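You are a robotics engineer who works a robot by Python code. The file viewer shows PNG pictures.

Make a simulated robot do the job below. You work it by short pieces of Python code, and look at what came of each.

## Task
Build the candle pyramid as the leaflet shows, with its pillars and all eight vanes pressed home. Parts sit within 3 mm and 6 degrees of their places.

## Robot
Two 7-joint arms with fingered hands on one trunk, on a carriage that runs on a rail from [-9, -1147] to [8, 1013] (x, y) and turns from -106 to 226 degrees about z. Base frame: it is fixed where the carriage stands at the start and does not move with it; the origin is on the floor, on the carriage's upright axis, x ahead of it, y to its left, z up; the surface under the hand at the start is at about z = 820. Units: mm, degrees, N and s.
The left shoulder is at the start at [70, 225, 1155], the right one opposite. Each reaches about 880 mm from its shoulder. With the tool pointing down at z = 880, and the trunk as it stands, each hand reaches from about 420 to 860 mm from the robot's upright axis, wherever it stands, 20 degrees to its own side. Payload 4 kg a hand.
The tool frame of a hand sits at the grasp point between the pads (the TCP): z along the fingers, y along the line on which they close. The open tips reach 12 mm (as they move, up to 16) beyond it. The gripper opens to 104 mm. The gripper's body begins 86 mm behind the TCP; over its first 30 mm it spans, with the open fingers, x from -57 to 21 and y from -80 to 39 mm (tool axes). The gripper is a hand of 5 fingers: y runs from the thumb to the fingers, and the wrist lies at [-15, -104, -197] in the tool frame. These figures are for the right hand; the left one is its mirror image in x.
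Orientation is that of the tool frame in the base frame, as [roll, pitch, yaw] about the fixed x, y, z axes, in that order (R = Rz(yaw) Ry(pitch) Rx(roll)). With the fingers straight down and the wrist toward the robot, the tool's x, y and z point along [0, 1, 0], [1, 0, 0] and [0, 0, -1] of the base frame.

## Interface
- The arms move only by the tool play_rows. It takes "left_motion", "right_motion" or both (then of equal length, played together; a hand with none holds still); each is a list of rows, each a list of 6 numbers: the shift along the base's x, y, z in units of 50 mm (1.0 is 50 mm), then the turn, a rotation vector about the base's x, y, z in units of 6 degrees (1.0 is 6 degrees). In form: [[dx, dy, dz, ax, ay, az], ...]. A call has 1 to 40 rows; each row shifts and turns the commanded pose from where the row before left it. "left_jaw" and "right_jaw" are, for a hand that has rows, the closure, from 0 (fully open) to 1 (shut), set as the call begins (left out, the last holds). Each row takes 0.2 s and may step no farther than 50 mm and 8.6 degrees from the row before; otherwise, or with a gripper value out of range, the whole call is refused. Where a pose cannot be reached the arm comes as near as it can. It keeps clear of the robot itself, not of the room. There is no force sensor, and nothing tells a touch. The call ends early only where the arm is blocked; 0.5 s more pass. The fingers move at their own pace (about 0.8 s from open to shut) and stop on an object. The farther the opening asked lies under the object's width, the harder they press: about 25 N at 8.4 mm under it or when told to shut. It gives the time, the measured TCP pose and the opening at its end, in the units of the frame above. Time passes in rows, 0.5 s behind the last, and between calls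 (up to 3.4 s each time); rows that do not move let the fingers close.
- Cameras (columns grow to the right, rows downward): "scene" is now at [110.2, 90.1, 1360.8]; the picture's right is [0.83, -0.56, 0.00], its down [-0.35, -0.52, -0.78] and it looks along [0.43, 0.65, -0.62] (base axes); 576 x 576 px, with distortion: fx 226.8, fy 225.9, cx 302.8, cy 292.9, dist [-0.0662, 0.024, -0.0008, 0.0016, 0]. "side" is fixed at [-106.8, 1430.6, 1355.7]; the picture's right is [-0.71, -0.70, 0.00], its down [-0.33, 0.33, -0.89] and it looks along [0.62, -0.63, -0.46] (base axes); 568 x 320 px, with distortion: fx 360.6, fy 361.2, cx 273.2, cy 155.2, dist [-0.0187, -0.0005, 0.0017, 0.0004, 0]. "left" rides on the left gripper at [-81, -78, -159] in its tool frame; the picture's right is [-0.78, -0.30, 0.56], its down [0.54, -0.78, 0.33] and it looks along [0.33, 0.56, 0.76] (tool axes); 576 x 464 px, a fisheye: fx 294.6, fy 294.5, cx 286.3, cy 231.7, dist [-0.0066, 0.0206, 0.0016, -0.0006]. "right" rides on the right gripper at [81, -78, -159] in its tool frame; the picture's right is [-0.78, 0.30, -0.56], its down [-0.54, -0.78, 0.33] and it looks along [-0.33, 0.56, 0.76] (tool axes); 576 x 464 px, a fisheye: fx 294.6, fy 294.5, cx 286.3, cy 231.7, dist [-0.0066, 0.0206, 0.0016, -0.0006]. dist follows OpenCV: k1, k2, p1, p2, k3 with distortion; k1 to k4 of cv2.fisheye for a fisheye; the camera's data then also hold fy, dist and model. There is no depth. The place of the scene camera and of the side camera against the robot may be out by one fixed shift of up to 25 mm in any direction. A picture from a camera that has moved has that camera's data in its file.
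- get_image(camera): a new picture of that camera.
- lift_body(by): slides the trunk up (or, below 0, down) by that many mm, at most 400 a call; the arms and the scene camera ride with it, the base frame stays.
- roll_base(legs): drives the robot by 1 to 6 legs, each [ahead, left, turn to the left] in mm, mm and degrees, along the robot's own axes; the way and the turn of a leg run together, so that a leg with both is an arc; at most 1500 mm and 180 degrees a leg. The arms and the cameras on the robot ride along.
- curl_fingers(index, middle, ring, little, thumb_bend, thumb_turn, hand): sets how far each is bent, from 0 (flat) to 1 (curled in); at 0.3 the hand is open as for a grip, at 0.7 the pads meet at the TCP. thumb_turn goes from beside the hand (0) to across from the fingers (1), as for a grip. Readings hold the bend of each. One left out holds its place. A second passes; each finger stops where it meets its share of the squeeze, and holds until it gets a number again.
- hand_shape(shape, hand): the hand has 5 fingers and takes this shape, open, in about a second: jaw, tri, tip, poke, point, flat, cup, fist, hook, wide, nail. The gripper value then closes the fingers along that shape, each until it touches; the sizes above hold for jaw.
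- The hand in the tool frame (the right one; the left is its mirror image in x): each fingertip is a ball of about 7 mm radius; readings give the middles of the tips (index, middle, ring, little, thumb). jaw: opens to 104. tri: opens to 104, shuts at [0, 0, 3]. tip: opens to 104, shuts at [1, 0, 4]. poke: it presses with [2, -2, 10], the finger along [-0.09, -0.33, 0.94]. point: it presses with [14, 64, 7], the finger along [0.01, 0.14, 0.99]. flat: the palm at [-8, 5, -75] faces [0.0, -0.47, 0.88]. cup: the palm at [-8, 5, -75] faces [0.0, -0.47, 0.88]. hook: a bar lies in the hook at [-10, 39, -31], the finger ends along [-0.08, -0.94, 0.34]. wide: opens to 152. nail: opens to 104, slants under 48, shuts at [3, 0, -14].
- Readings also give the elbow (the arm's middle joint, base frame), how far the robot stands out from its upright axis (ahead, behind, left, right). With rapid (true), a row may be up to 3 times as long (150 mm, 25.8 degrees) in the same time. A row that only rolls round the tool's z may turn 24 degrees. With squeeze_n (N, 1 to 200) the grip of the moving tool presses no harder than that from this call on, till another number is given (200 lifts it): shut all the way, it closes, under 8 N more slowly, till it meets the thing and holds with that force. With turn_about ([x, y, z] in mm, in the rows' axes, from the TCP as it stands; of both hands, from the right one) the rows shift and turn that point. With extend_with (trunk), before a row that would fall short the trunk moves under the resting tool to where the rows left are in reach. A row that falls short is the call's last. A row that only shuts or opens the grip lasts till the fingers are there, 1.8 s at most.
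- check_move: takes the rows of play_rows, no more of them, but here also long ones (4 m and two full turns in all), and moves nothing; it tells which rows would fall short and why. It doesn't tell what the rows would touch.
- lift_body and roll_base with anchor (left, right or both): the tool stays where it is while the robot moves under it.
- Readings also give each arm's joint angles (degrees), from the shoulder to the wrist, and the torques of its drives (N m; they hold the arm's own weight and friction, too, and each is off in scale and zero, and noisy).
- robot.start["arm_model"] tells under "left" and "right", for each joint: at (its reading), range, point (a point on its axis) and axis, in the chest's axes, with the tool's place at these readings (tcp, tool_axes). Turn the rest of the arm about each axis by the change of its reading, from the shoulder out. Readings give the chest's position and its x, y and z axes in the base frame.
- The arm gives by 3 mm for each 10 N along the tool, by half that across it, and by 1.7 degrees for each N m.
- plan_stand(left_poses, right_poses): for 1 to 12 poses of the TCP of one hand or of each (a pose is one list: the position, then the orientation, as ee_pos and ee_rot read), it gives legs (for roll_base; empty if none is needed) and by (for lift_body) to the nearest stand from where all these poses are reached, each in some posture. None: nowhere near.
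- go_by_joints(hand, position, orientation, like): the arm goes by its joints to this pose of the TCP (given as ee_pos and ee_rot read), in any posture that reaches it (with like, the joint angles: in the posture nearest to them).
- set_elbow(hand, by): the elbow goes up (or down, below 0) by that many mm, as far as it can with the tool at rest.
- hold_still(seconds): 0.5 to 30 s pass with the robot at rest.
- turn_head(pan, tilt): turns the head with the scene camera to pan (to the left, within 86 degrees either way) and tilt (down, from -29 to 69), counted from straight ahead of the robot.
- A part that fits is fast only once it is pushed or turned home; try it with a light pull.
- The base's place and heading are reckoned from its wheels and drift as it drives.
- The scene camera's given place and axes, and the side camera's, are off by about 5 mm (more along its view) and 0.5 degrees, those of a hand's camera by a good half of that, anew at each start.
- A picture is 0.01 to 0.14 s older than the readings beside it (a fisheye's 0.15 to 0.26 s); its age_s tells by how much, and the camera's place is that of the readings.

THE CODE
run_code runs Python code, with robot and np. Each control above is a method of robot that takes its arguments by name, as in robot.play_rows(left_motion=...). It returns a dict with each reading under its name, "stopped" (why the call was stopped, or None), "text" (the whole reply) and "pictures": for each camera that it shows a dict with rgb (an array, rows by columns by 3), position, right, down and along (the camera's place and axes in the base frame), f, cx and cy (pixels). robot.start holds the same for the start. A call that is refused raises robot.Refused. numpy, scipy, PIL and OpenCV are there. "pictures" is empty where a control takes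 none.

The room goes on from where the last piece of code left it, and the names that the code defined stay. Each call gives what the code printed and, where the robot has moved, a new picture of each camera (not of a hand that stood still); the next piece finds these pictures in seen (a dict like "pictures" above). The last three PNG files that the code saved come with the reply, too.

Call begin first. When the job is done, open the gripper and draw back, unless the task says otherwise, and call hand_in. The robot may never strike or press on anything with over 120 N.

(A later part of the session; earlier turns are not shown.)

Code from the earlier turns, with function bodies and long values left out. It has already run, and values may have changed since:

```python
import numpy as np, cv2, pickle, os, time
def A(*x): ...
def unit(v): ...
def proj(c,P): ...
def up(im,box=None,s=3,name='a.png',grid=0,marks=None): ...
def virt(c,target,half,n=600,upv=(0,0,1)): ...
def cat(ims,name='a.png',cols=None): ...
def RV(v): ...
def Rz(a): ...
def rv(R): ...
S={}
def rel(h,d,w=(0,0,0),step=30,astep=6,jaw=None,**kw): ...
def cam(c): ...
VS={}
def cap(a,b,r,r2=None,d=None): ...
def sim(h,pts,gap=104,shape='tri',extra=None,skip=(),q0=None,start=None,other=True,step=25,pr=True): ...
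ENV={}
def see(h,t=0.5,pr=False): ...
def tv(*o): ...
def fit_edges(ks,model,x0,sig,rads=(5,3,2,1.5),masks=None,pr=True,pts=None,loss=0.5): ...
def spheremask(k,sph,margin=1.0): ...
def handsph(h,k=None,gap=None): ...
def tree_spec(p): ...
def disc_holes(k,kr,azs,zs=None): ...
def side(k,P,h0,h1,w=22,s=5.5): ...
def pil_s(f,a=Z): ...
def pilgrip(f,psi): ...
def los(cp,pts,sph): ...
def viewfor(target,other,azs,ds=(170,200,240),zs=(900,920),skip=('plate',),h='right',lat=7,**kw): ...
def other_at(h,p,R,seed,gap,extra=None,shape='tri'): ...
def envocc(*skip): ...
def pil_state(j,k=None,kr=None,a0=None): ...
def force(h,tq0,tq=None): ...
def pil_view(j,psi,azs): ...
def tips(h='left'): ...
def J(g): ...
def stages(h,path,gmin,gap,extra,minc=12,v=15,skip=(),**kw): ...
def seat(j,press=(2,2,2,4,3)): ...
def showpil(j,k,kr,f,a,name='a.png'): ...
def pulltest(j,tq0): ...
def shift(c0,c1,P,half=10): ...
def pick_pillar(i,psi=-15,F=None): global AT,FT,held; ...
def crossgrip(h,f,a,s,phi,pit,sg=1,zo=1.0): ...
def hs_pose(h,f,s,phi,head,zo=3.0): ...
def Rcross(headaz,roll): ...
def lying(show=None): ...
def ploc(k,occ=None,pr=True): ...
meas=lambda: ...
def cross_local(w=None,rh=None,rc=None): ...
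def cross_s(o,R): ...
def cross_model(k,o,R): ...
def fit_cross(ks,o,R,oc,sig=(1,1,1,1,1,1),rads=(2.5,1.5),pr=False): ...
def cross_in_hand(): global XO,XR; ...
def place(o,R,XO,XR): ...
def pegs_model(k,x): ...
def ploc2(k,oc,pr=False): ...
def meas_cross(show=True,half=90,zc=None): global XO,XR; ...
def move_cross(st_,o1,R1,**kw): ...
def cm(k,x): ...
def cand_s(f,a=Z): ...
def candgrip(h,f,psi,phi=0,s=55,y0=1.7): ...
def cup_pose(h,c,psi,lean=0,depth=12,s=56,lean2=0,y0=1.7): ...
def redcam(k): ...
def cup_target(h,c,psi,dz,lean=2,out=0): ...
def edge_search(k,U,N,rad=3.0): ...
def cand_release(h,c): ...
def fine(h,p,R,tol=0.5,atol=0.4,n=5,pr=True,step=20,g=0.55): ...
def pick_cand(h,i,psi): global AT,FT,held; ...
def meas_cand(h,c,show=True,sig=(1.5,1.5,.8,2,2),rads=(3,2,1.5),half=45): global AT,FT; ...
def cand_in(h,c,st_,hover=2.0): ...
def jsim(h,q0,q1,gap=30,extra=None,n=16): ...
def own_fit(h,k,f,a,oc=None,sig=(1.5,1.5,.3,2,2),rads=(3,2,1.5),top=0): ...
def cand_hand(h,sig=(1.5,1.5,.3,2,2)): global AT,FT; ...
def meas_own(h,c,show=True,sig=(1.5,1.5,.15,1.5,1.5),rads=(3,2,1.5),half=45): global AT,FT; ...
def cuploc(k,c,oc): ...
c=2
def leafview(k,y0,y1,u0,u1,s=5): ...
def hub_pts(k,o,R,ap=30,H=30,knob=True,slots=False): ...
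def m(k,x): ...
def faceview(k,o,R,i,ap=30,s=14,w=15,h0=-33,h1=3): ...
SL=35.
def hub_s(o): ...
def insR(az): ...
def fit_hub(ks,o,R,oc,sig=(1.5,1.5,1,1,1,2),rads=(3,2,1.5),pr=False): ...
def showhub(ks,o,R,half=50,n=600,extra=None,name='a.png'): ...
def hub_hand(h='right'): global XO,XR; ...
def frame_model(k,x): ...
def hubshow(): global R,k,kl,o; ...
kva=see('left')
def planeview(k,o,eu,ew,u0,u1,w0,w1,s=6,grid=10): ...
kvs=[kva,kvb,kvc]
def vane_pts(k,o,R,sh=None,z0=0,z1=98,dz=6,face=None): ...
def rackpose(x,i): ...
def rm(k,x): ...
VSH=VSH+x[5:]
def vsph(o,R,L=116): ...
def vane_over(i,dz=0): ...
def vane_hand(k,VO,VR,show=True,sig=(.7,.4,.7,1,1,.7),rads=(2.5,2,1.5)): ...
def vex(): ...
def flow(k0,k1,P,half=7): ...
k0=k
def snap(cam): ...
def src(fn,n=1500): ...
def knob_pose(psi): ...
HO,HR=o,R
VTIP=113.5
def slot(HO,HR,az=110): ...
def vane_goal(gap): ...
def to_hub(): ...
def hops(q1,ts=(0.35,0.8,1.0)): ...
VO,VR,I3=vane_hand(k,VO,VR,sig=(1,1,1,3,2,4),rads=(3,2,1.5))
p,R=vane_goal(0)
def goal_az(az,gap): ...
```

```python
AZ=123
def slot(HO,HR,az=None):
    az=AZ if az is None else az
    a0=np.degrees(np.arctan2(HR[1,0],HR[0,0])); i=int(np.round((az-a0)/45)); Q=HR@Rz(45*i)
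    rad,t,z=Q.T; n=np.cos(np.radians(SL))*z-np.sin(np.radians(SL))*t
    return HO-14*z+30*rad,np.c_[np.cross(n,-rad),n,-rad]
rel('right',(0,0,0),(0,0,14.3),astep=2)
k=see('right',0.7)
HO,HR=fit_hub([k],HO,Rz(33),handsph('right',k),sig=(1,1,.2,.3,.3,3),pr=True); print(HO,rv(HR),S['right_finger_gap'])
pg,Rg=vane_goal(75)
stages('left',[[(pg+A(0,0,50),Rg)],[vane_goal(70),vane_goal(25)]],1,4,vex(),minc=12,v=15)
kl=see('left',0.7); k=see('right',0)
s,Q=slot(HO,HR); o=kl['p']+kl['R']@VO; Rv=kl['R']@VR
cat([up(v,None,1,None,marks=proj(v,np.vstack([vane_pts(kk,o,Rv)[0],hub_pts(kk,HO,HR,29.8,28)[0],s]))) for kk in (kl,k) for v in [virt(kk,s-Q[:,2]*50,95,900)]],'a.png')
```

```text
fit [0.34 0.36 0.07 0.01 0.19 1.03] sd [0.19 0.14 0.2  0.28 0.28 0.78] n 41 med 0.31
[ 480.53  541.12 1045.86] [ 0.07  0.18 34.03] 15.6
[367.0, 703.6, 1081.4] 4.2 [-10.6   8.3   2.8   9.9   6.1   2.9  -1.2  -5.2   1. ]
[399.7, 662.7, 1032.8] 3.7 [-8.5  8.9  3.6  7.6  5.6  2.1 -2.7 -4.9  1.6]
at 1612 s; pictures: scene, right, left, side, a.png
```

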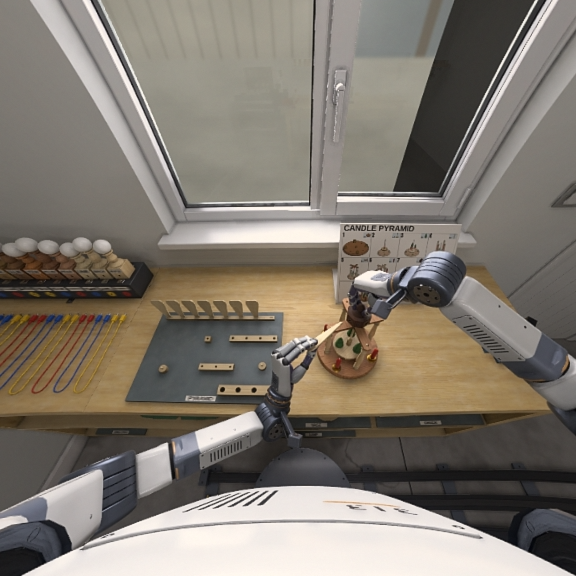

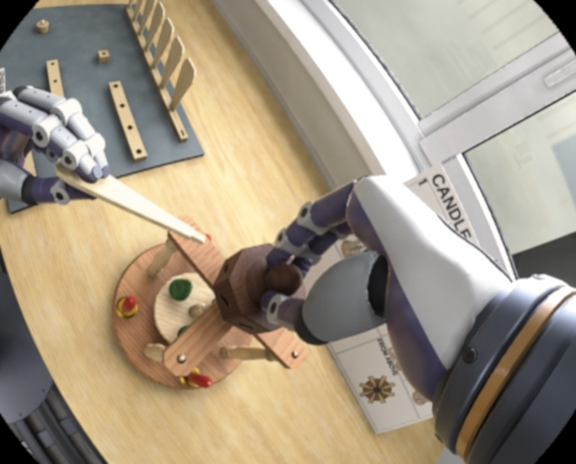

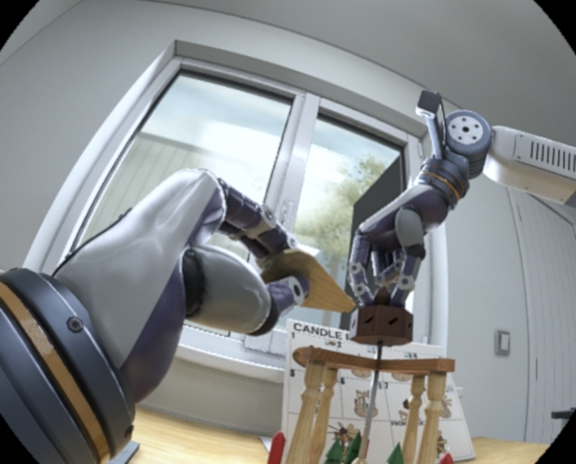

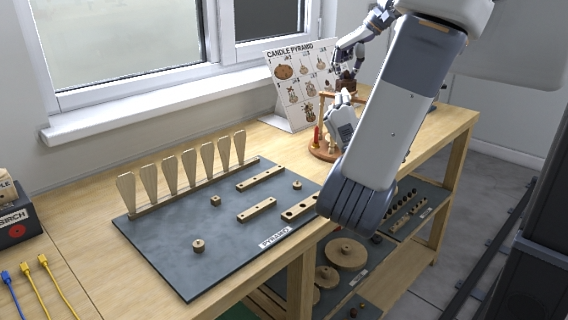

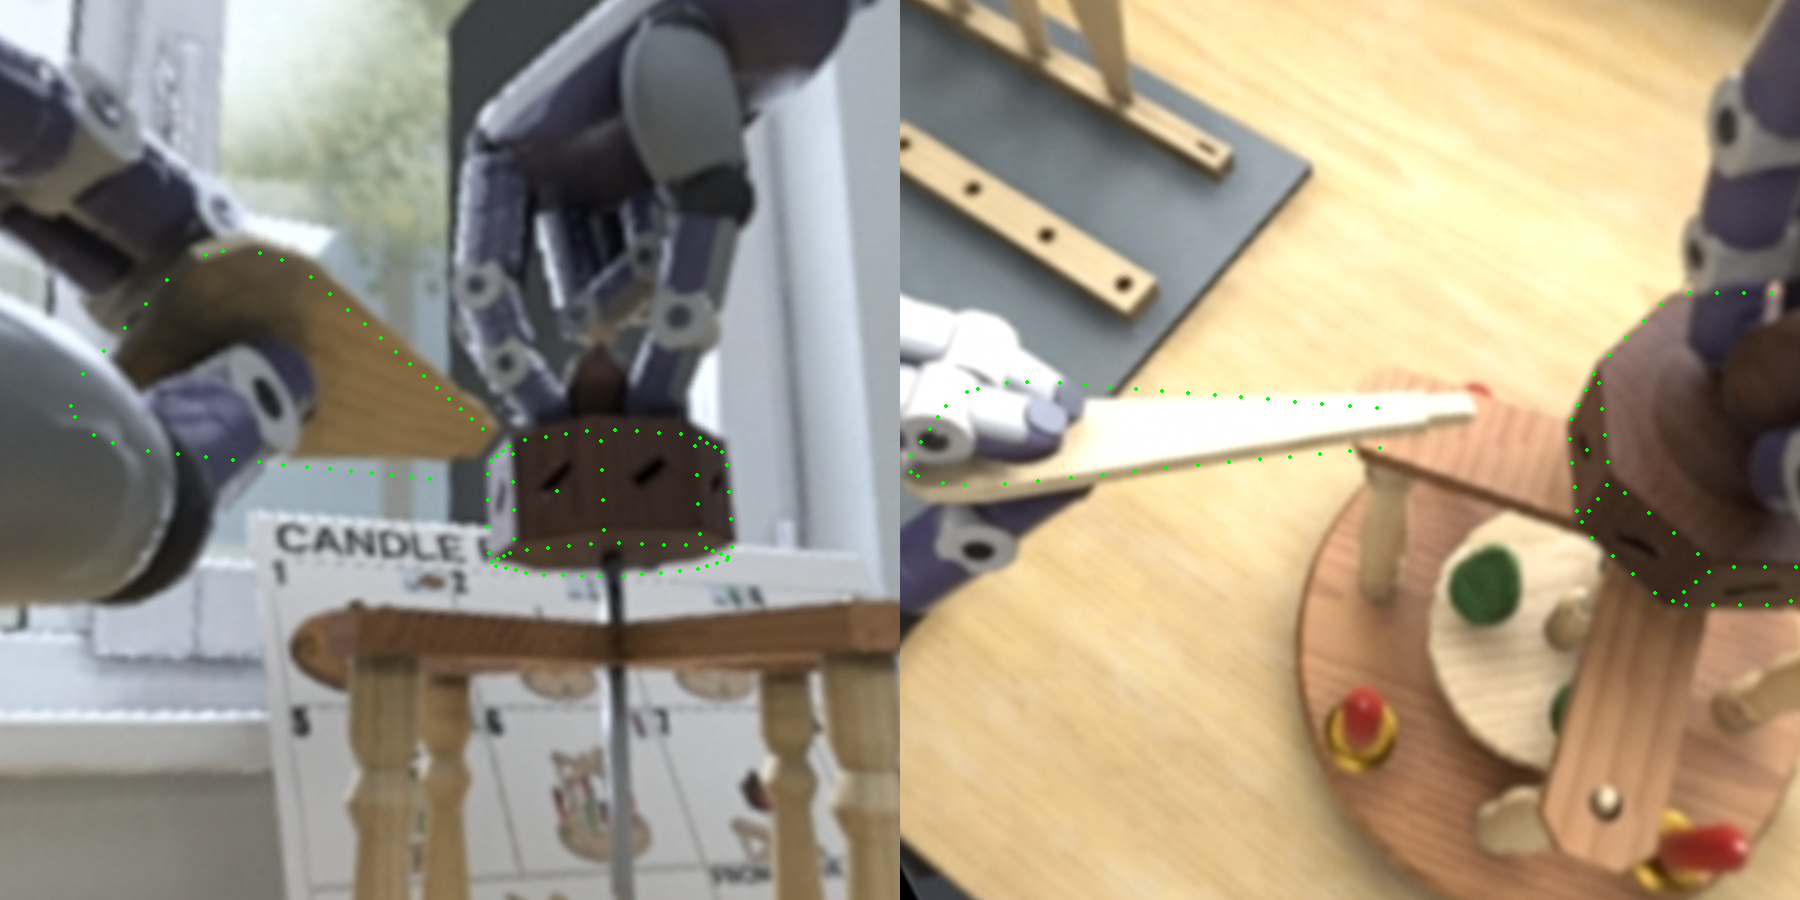

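```python
oc=np.vstack([handsph('right',k),handsph('left',kl)])
src('cross_model',1500); src('pegs_model',1200)
kls=[kl]; krs=[k]
for i in range(3):
    kls.append(see('left',1.5)); krs.append(see('right',0))
ims=[up(virt(kls[0],s-Q[:,2]*40,70,450),None,1,None) if False else up(virt(dict(kls[0],rgb=kk['rgb']),s-Q[:,2]*40,70,450),None,1,None) for kk in kls]+[up(virt(dict(krs[0],rgb=kk['rgb']),s-Q[:,2]*60,85,450),None,1,None) for kk in krs]
cat(ims,'b.png',4)
cat([up(v,None,1,None,marks=proj(v,frame_model(kk,np.zeros(3))[0])) for kk in (kl,k) for v in [virt(kk,A(479,541,990),110,900)]],'a.png')
```

```text
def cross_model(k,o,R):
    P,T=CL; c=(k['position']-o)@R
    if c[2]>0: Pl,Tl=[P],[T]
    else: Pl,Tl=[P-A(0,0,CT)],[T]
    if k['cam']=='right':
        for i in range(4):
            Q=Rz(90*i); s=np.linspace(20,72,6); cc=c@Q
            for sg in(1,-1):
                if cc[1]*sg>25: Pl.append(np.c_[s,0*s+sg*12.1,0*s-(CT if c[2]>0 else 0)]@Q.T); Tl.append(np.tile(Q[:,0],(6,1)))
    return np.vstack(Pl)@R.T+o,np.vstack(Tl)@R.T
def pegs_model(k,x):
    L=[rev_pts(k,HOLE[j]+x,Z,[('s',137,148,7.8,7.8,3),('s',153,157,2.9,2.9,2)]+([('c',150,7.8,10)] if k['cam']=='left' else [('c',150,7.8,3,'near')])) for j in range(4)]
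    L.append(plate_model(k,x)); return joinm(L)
at 1617 s; pictures: scene, side, b.png, a.png
```

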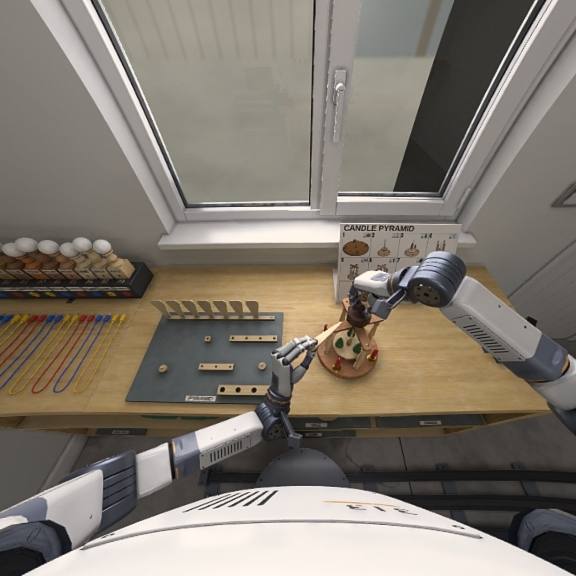

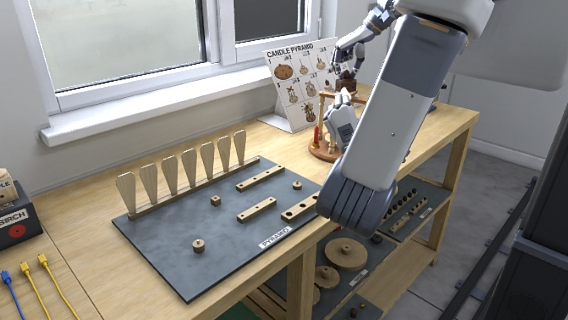

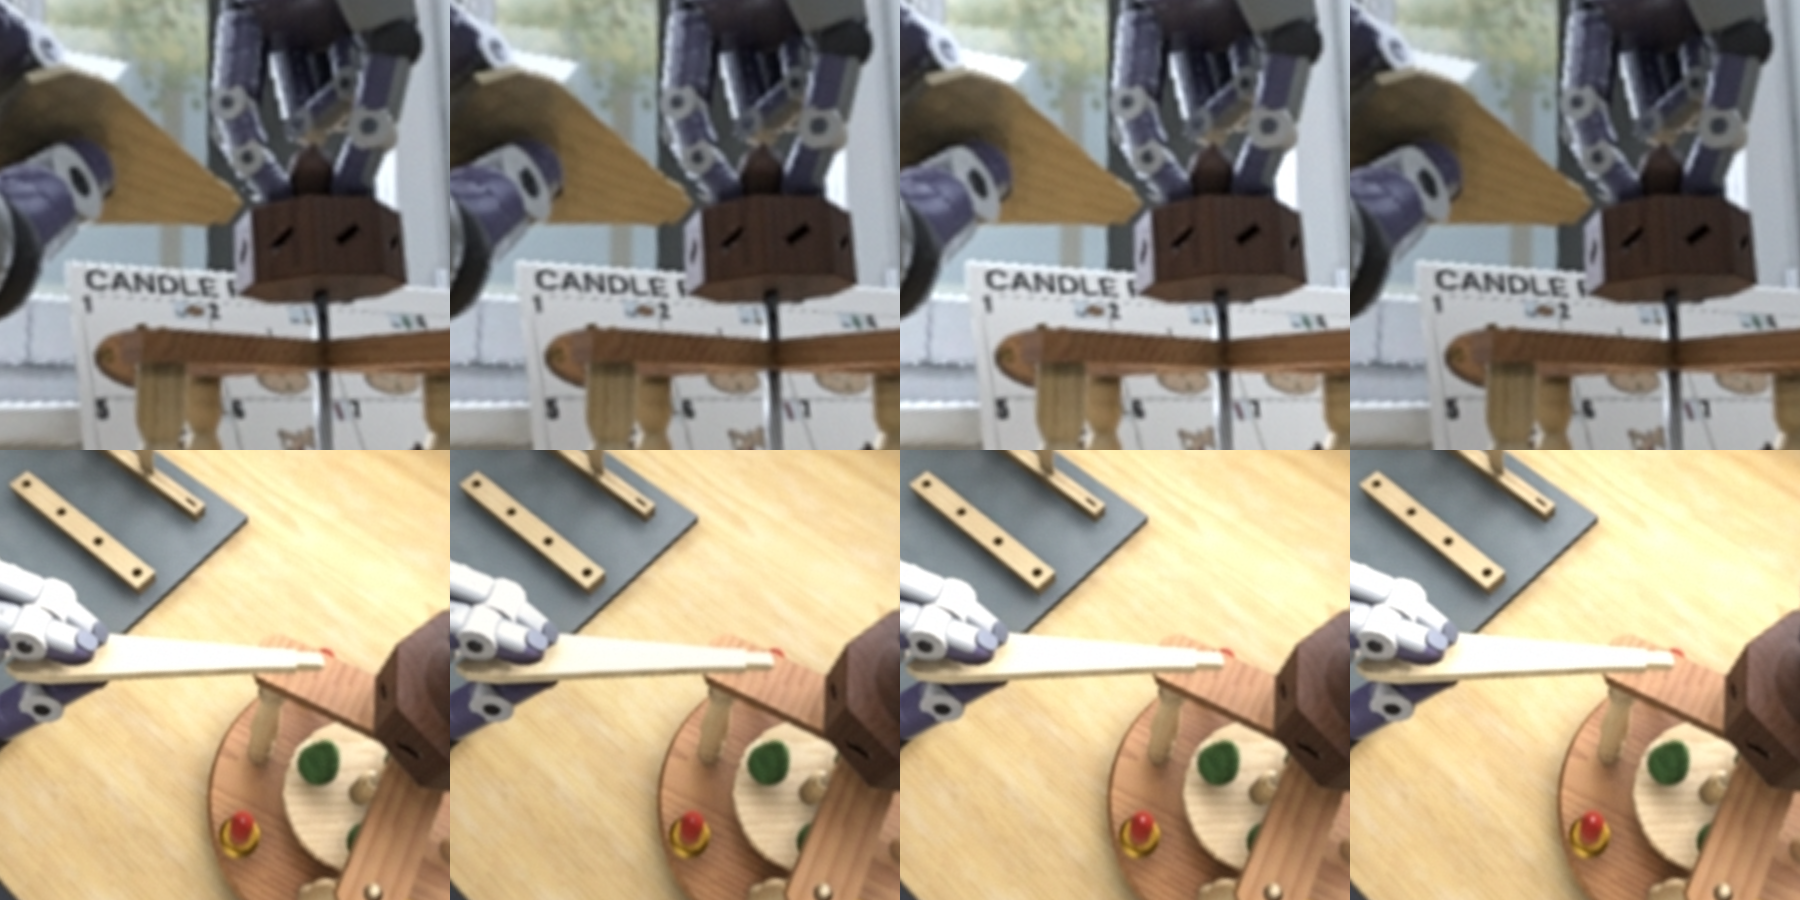

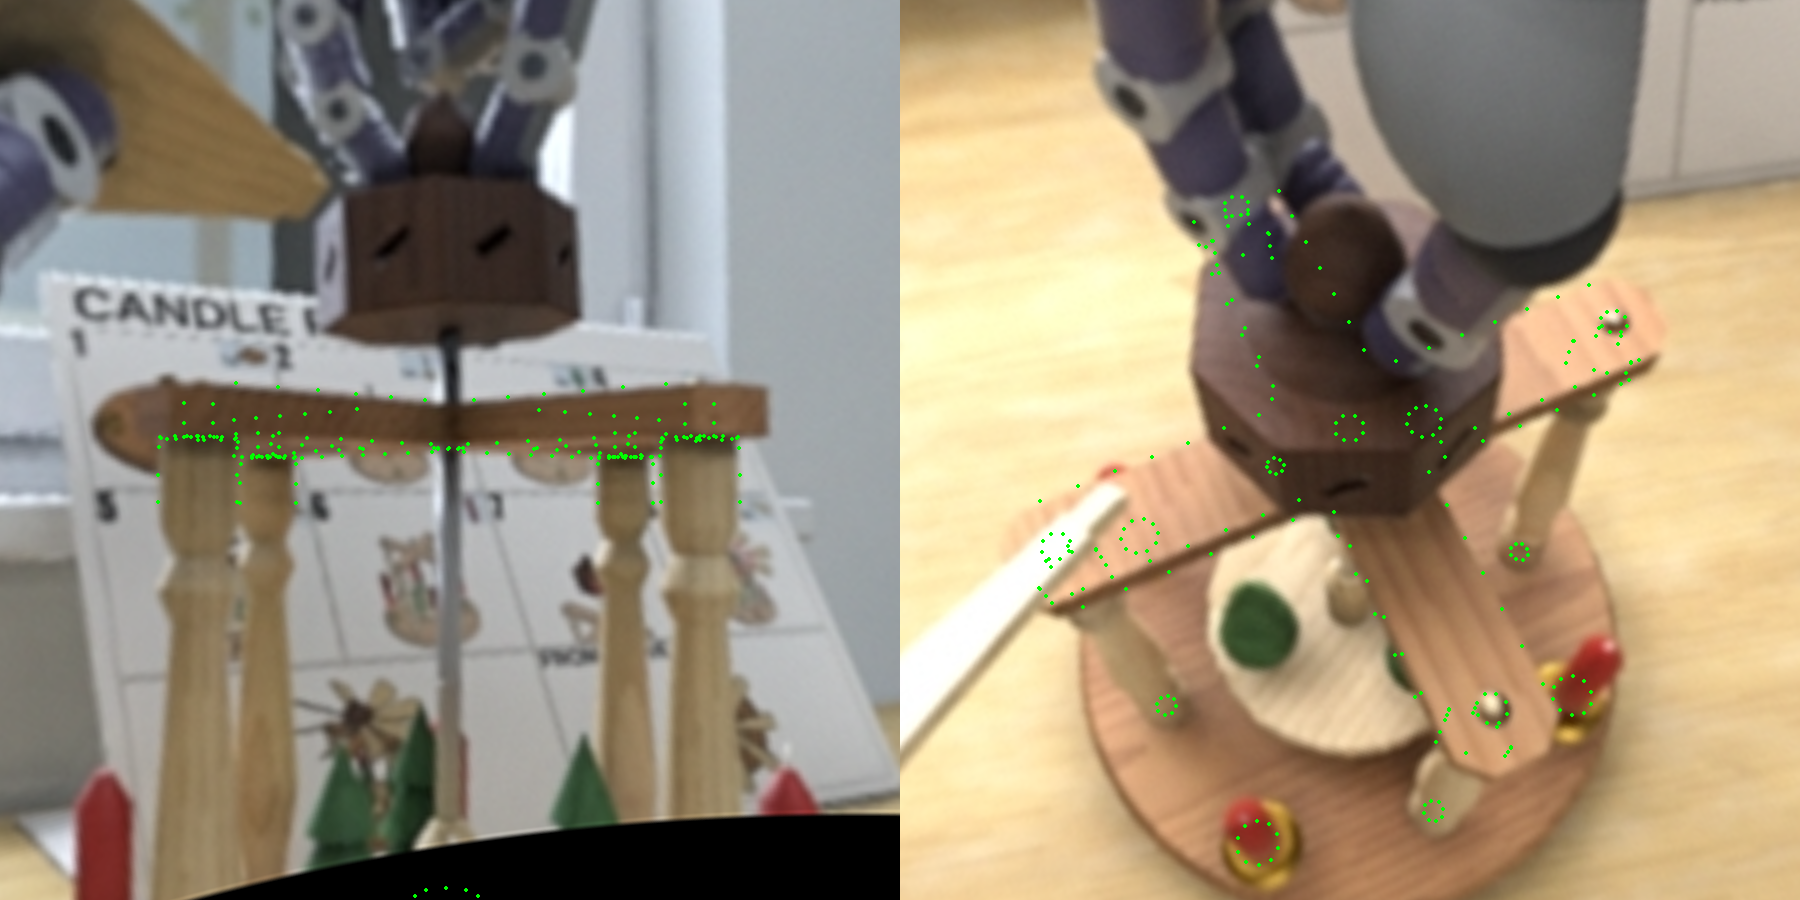

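```python
kl=kls[-1]; k=krs[-1]
oc=np.vstack([handsph('right',k),handsph('left',kl)])
HO,HR=fit_hub([k,kl],HO+A(-1,0,3),HR,np.vstack([oc,vsph(o,Rv,120)+A(0,0,0,2)]),sig=(2,2,2,2,2,2),rads=(3,2,1.5),pr=True); print(HO,rv(HR))
VS.clear(); v0=virt(kl,s-Q[:,2]*28,30,900); v1=virt(k,s-Q[:,2]*28,30,900); VS[0]=v0; VS[1]=v1
cat([up(v,None,1,None,marks=proj(v,hub_pts(kk,HO,HR,29.8,28)[0])) for kk,v in ((kl,v0),(k,v1))],'a.png')
showhub([k,kl],HO,HR,50,600,name='b.png')
```

```text
fit [ 0.46  0.27 -0.87 -0.15  2.33 -0.38] sd [0.14 0.12 0.13 0.3  0.3  0.54] n 98 med 0.20
[ 479.99  541.39 1047.99] [ 0.61  2.49 33.64]
at 1617 s; pictures: a.png, b.png
```

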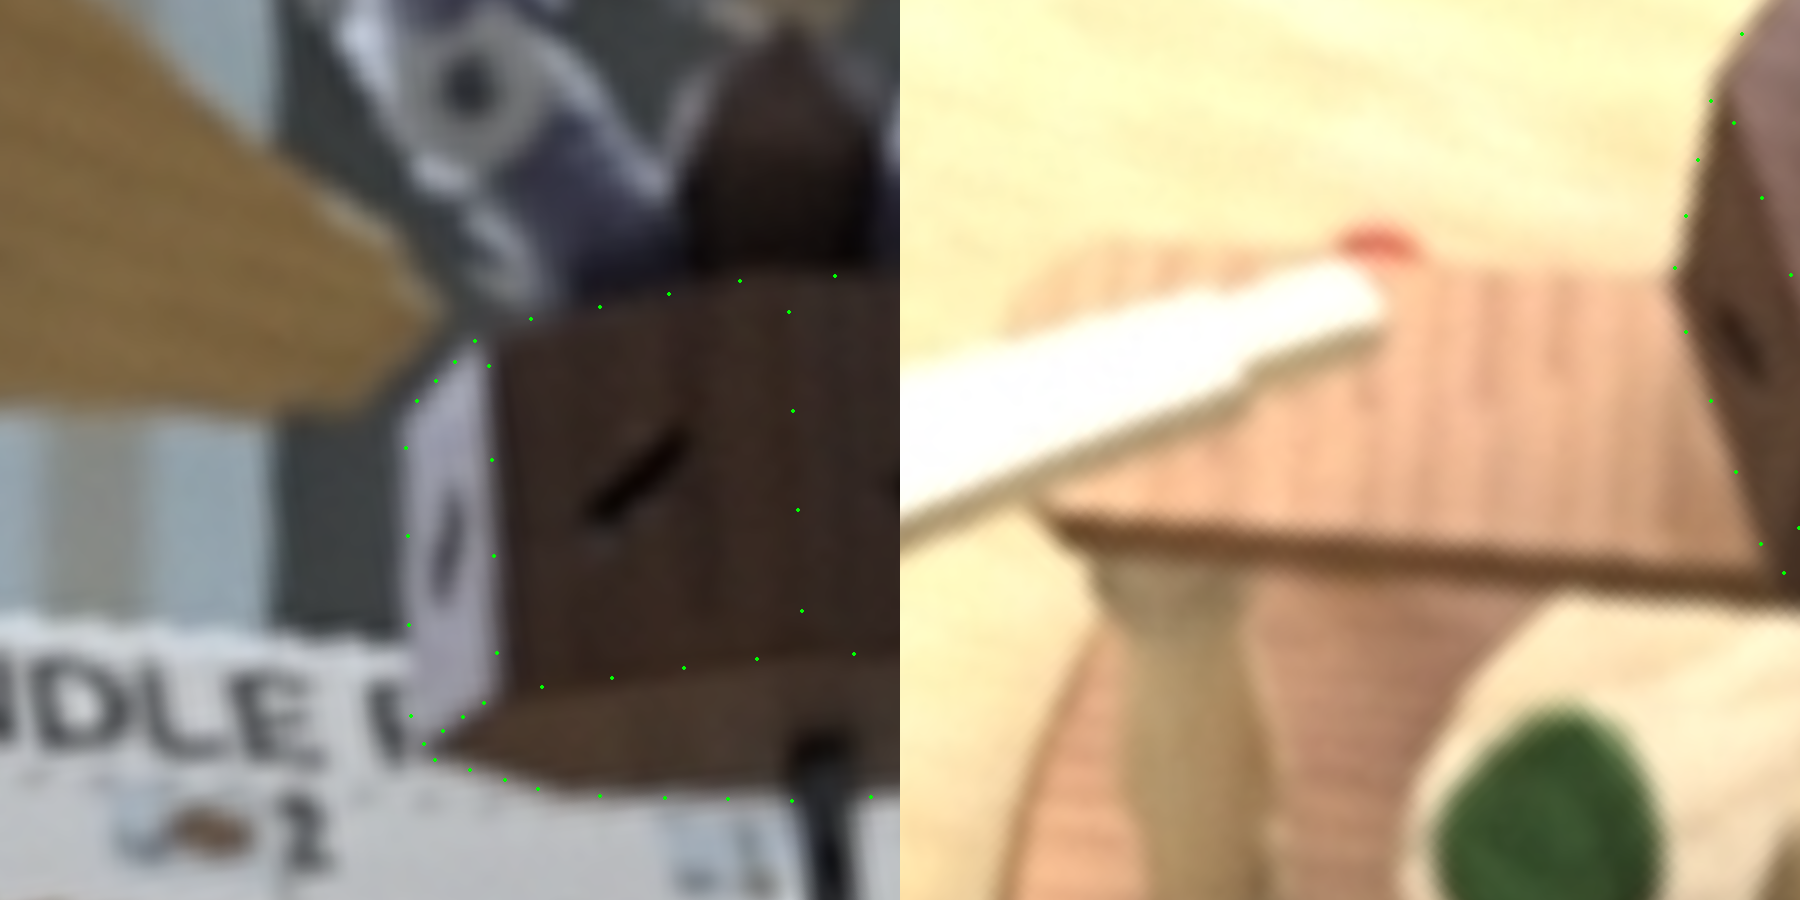

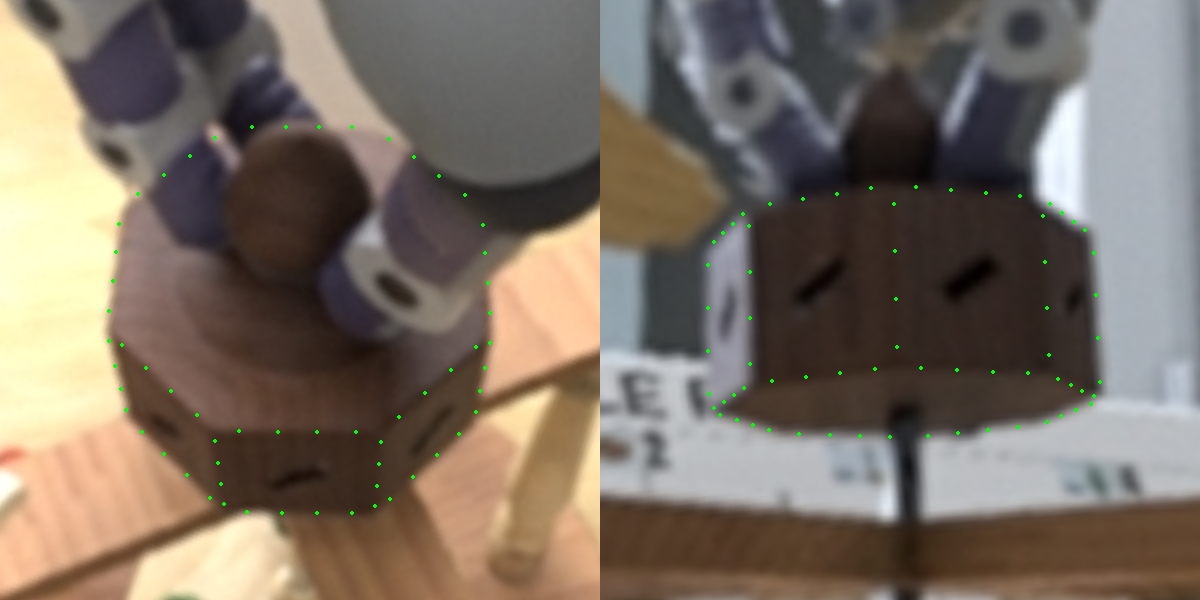

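```python
SHP=dict(VL=104.0,VTIP=116.0,tw=5.0,sw=7.0,VT=3.0)
def outline(sh):
    a,b,zb,c,zc,d=VSH
    zk=sh['VL']-4; wk=c+(zk-zc)/(104.5-zc)*(d-c)
    segs=[((-a,0),(a,0),np.linspace(.15,.85,5),(0,-1))]
    for sg in (-1,1):
        segs+=[((sg*a,0),(sg*b,zb),[.35,.65],None),((sg*b,zb),(sg*c,zc),[.3,.7],None),((sg*c,zc),(sg*wk,zk),np.linspace(.05,.97,15),None),
               ((sg*sh['tw'],sh['VL']),(sg*sh['tw'],sh['VTIP']),[.3,.5,.7],None)]
    segs+=[((-sh['tw'],sh['VTIP']),(sh['tw'],sh['VTIP']),[.25,.42,.58,.75],(0,1))]
    P=[];T=[];N=[]
    for p,q,ts,n in segs:
        p=A(p);q=A(q); t=unit(q-p)
        if n is None: n=A(t[1],-t[0])*np.sign(p[0])
        for u in ts: m=p+u*(q-p); P.append([m[0],0,m[1]]); T.append([t[0],0,t[1]]); N.append([n[0],0,n[1]])
    return A(P),A(T),A(N)
def vsel(k,o,R,sh=None,zmin=-1):
    sh=sh or SHP; P,T,N=outline(sh); c=(k['position']-o)@R; s=np.sign(c[1]); vis=((c-P)*N).sum(1)>0
    U0=proj(k,(P+A(0,s*1.5,0))@R.T+o); U1=proj(k,(P-A(0,s*1.5,0))@R.T+o); D=proj(k,(P+A(0,s*1.5,0)+0.1*T)@R.T+o)-U0; D/=np.linalg.norm(D,axis=1)[:,None]
    w=np.abs((U1-U0)[:,0]*D[:,1]-(U1-U0)[:,1]*D[:,0]); idx=[];sg=[]
    for i in range(len(P)):
        if P[i,2]<zmin: continue
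        if not vis[i] or w[i]>2.0: idx.append(i); sg.append(s)
        if vis[i]: idx.append(i); sg.append(-s)
    return np.array(idx),A(sg)
def vpts(sel,o,R,sh=None):
    sh=sh or SHP; P,T,N=outline(sh); i,s=sel; P=P[i].copy(); P[:,1]=s*sh['VT']/2
    return P@R.T+o,T[i]@R.T
def fit_vane(ks,o,R,oc,sig=(2,2,1.5,3,3,4),rads=(3,2,1.3),shape=False,piv=24,pr=False,zmax=999):
    sels={id(k):vsel(k,o,R) for k in ks}; c=o+R[:,2]*piv
    if zmax<999:
        P=outline(SHP)[0]; sels={kk:(i[P[i,2]<zmax],s[P[i,2]<zmax]) for kk,(i,s) in sels.items()}
    def ps(x): Q=R@RV(x[3:6]); return c+R@x[:3]-Q[:,2]*piv,Q
    def shf(x): return dict(SHP,VTIP=SHP['VTIP']+x[6],tw=SHP['tw']+x[7],VT=SHP['VT']+x[8]) if shape else SHP
    x=fit_edges(ks,lambda k,x:vpts(sels[id(k)],*ps(x),shf(x)),np.zeros(9 if shape else 6),list(sig)+([2,.7,.5] if shape else []),rads=rads,masks=[spheremask(k,oc,0.5) for k in ks],pr=pr)
    if shape: print(shf(x))
    return ps(x)
# seed from the tip
tipP=tv((0,(405,345)),(1,(468,300)))
c=o+Rv[:,2]*24; z=unit(tipP-c); Rs=RV(np.degrees(np.cross(Rv[:,2],z)))@Rv; os_=c-Rs[:,2]*24; print(np.linalg.norm(tipP-os_))
o1,R1=fit_vane([kl,k],os_,Rs,oc,shape=True,pr=True)
o1,R1=fit_vane([kl,k],o1,R1,oc,shape=True,pr=True,rads=(2,1.3))
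print(kl['R'].T@(o1-kl['p']),rv(kl['R'].T@R1))
cat([up(v,None,1,None,marks=proj(v,vpts(vsel(kk,o1,R1),o1,R1)[0])) for kk in (kl,k) for v in [virt(kk,o1+R1[:,2]*62,65,900)]],'a.png')
cat([planeview(kk,o1+R1[:,1]*sg*1.5,R1[:,0],-R1[:,2],-15,15,-125,-85,18,5) for kk,sg in ((kl,-1),(k,1))],'b.png')
```

```text
tri [ 454.58  589.82 1040.71] res [-6.64 -2.2   4.83  4.53]
113.50255466625225
fit [-0.94 -1.09  0.22 -0.58  1.04 -4.22  2.26  0.24 -0.36] sd [0.12 0.12 0.26 0.12 0.17 0.33 0.38 0.24 0.12] n 111 med 0.19
{'VL': 104.0, 'VTIP': np.float64(118.26027333046939), 'tw': np.float64(5.236879357546973), 'sw': 7.0, 'VT': np.float64(2.6373358307859145)}
fit [-0.   -0.03  0.07 -0.04 -0.01 -0.08  1.85  0.29 -0.36] sd [0.13 0.12 0.26 0.12 0.17 0.32 0.47 0.24 0.12] n 106 med 0.19
{'VL': 104.0, 'VTIP': np.float64(117.84854517060543), 'tw': np.float64(5.29136162387532), 'sw': 7.0, 'VT': np.float64(2.637143367563031)}
[  0.58   3.09 -22.02] [  6.43  -0.99 -11.95]
at 1617 s; pictures: a.png, b.png
```

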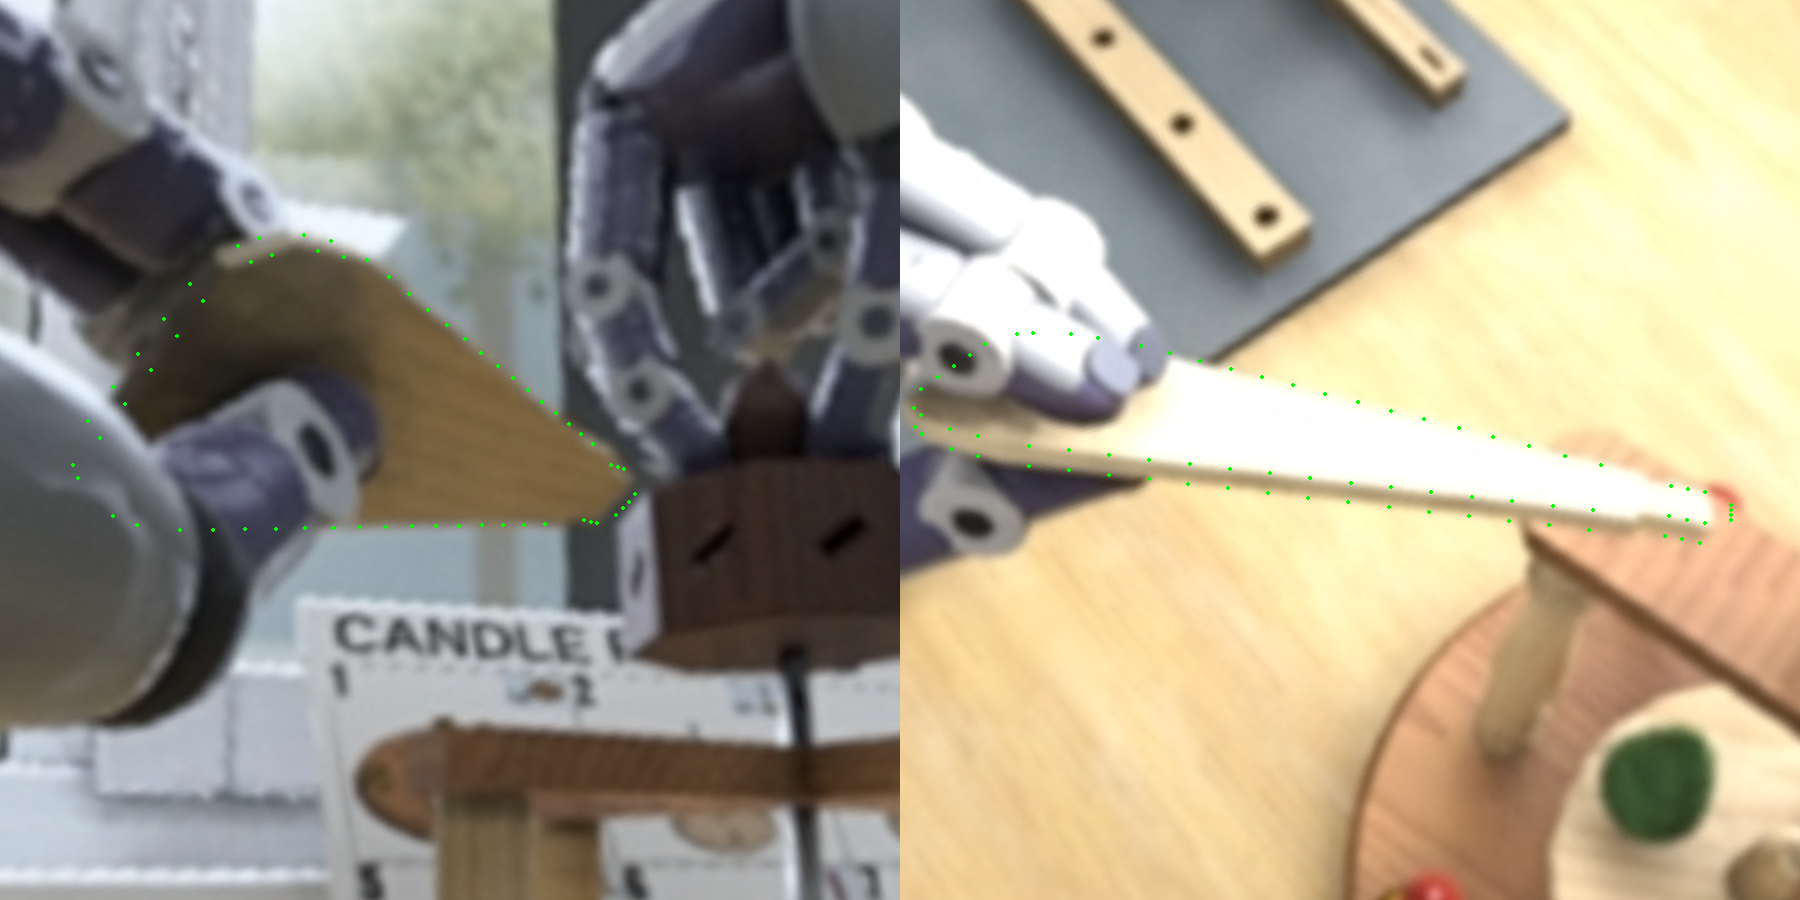

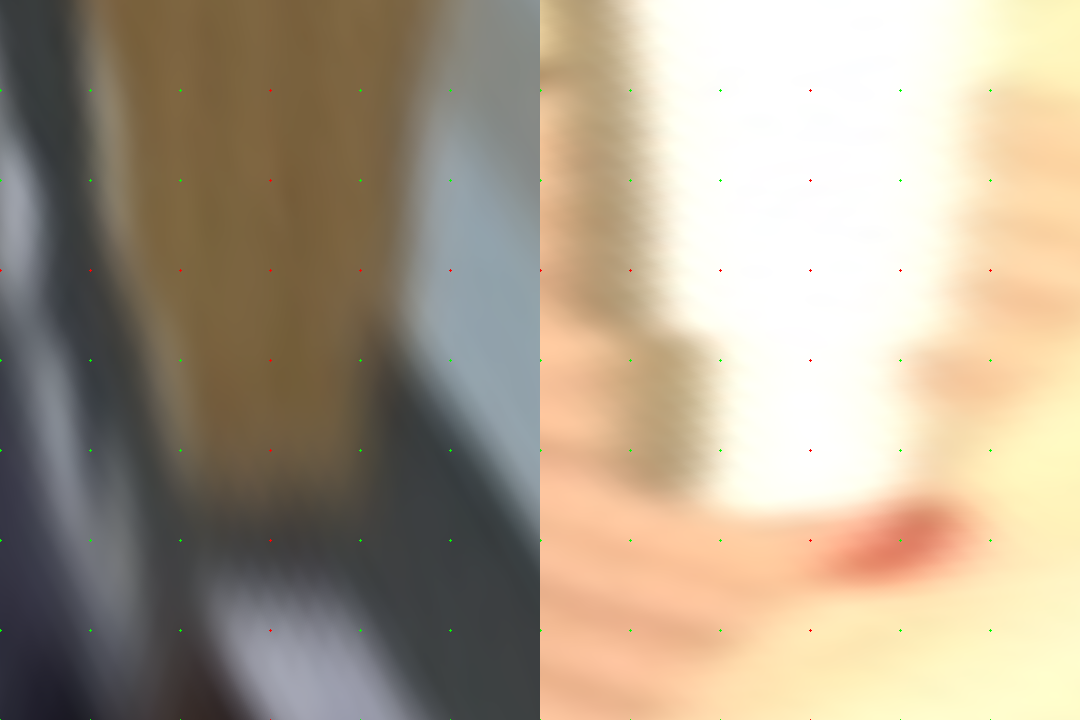

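```python
SHP.update(VL=103.3,VTIP=113.2,tw=5.1,VT=2.7); VTIP=113.2
def slot_pts(s,Q,w=5.3,h=1.5):
    return np.array([s+Q[:,0]*a*w+Q[:,1]*b*h for a in(-1,1) for b in(-1,1)]+[s])
def measure(t=0.5,show=True,wide=False,name='a.png',zmax=999,extra_oc=None):
    global kl,k,HO,HR,VO,VR,vo,vR,oc
    kl=see('left',t); k=see('right',0)
    oc=np.vstack([handsph('right',k),handsph('left',kl)])
    vo,vR=kl['p']+kl['R']@VO,kl['R']@VR
    hs=hub_s(HO) if False else np.zeros((0,4))
    ov=np.vstack([oc]+[ENV[n] for n in ENV if n.startswith('V')])
    if wide: vo,vR=fit_vane([kl,k],vo,vR,ov,rads=(7,5,3),sig=(1,1,.5,4,2,6),zmax=zmax)
    vo,vR=fit_vane([kl,k],vo,vR,ov,sig=(1.5,1.5,1,3,3,4),zmax=zmax)
    VO=kl['R'].T@(vo-kl['p']); VR=kl['R'].T@vR
    HO,HR=fit_hub([k,kl],HO,HR,np.vstack([ov,vsph(vo,vR,min(114,zmax))+A(0,0,0,.5)]),sig=(1.5,1.5,1.5,1.5,1.5,2))
    s,Q=slot(HO,HR); e=Q.T@(vo+vR[:,2]*VTIP-s); w=rv(Q.T@vR)
    print('tip-slot',np.round(e,2),'ang',np.round(w,1),'| hand',np.round(VO,1),np.round(rv(VR),1),'| hub',np.round(HO,1),np.round(rv(HR),1))
    if show:
        I=[up(v,None,1,None,marks=proj(v,np.vstack([vpts(vsel(kk,vo,vR),vo,vR)[0],hub_pts(kk,HO,HR,29.8,28)[0],slot_pts(s,Q)]))) for kk in (kl,k) for v in [virt(kk,s-Q[:,2]*45,85,600)]]
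        I+=[up(v,None,1,None,marks=proj(v,np.vstack([vo+vR[:,2]*VTIP,s]))) for kk in (kl,k) for v in [virt(kk,s-Q[:,2]*4,20,600)]]
        cat([I[0],I[1],I[2],I[3]],name,2)
    return e,w
def goto_gap(gap,g=1.0,gw=1.0,step=4):
    p,R=vane_goal(gap); w=rv(R@kl['R'].T)*gw; R=RV(w)@kl['R']
    s,Q=slot(HO,HR); tip=kl['p']+kl['R']@(VO+VR[:,2]*VTIP); want=s-Q[:,2]*gap; d=want-tip; ax=Q[:,2]*(d@Q[:,2]); want=tip+ax+g*(d-ax)
    p=want-R@(VO+VR[:,2]*VTIP)
    rel('left',p-kl['p'],w,step=step,astep=1.5)
VO=kl['R'].T@(o1-kl['p']); VR=kl['R'].T@R1
rel('right',(0,0,-2.5),step=1); HO=HO-A(0,0,1.5)
measure(show=False); goto_gap(14)
measure(wide=True)
```

```text
tip-slot [  3.87   9.22 -24.51] ang [-4.5  0.5 -1. ] | hand [  0.2   4.5 -21.9] [  7.6   0.4 -10.6] | hub [ 480.2  541.1 1046.3] [ 0.1  2.6 34.6]
tip-slot [ -6.84  -5.37 -15.65] ang [ 4.  -4.4 19.4] | hand [  5.6  10.1 -21.8] [11.8 -6.7  7.7] | hub [ 480.5  540.8 1046.2] [-0.2  2.8 33.2]
at 1620 s; pictures: scene, left, side, a.png
```

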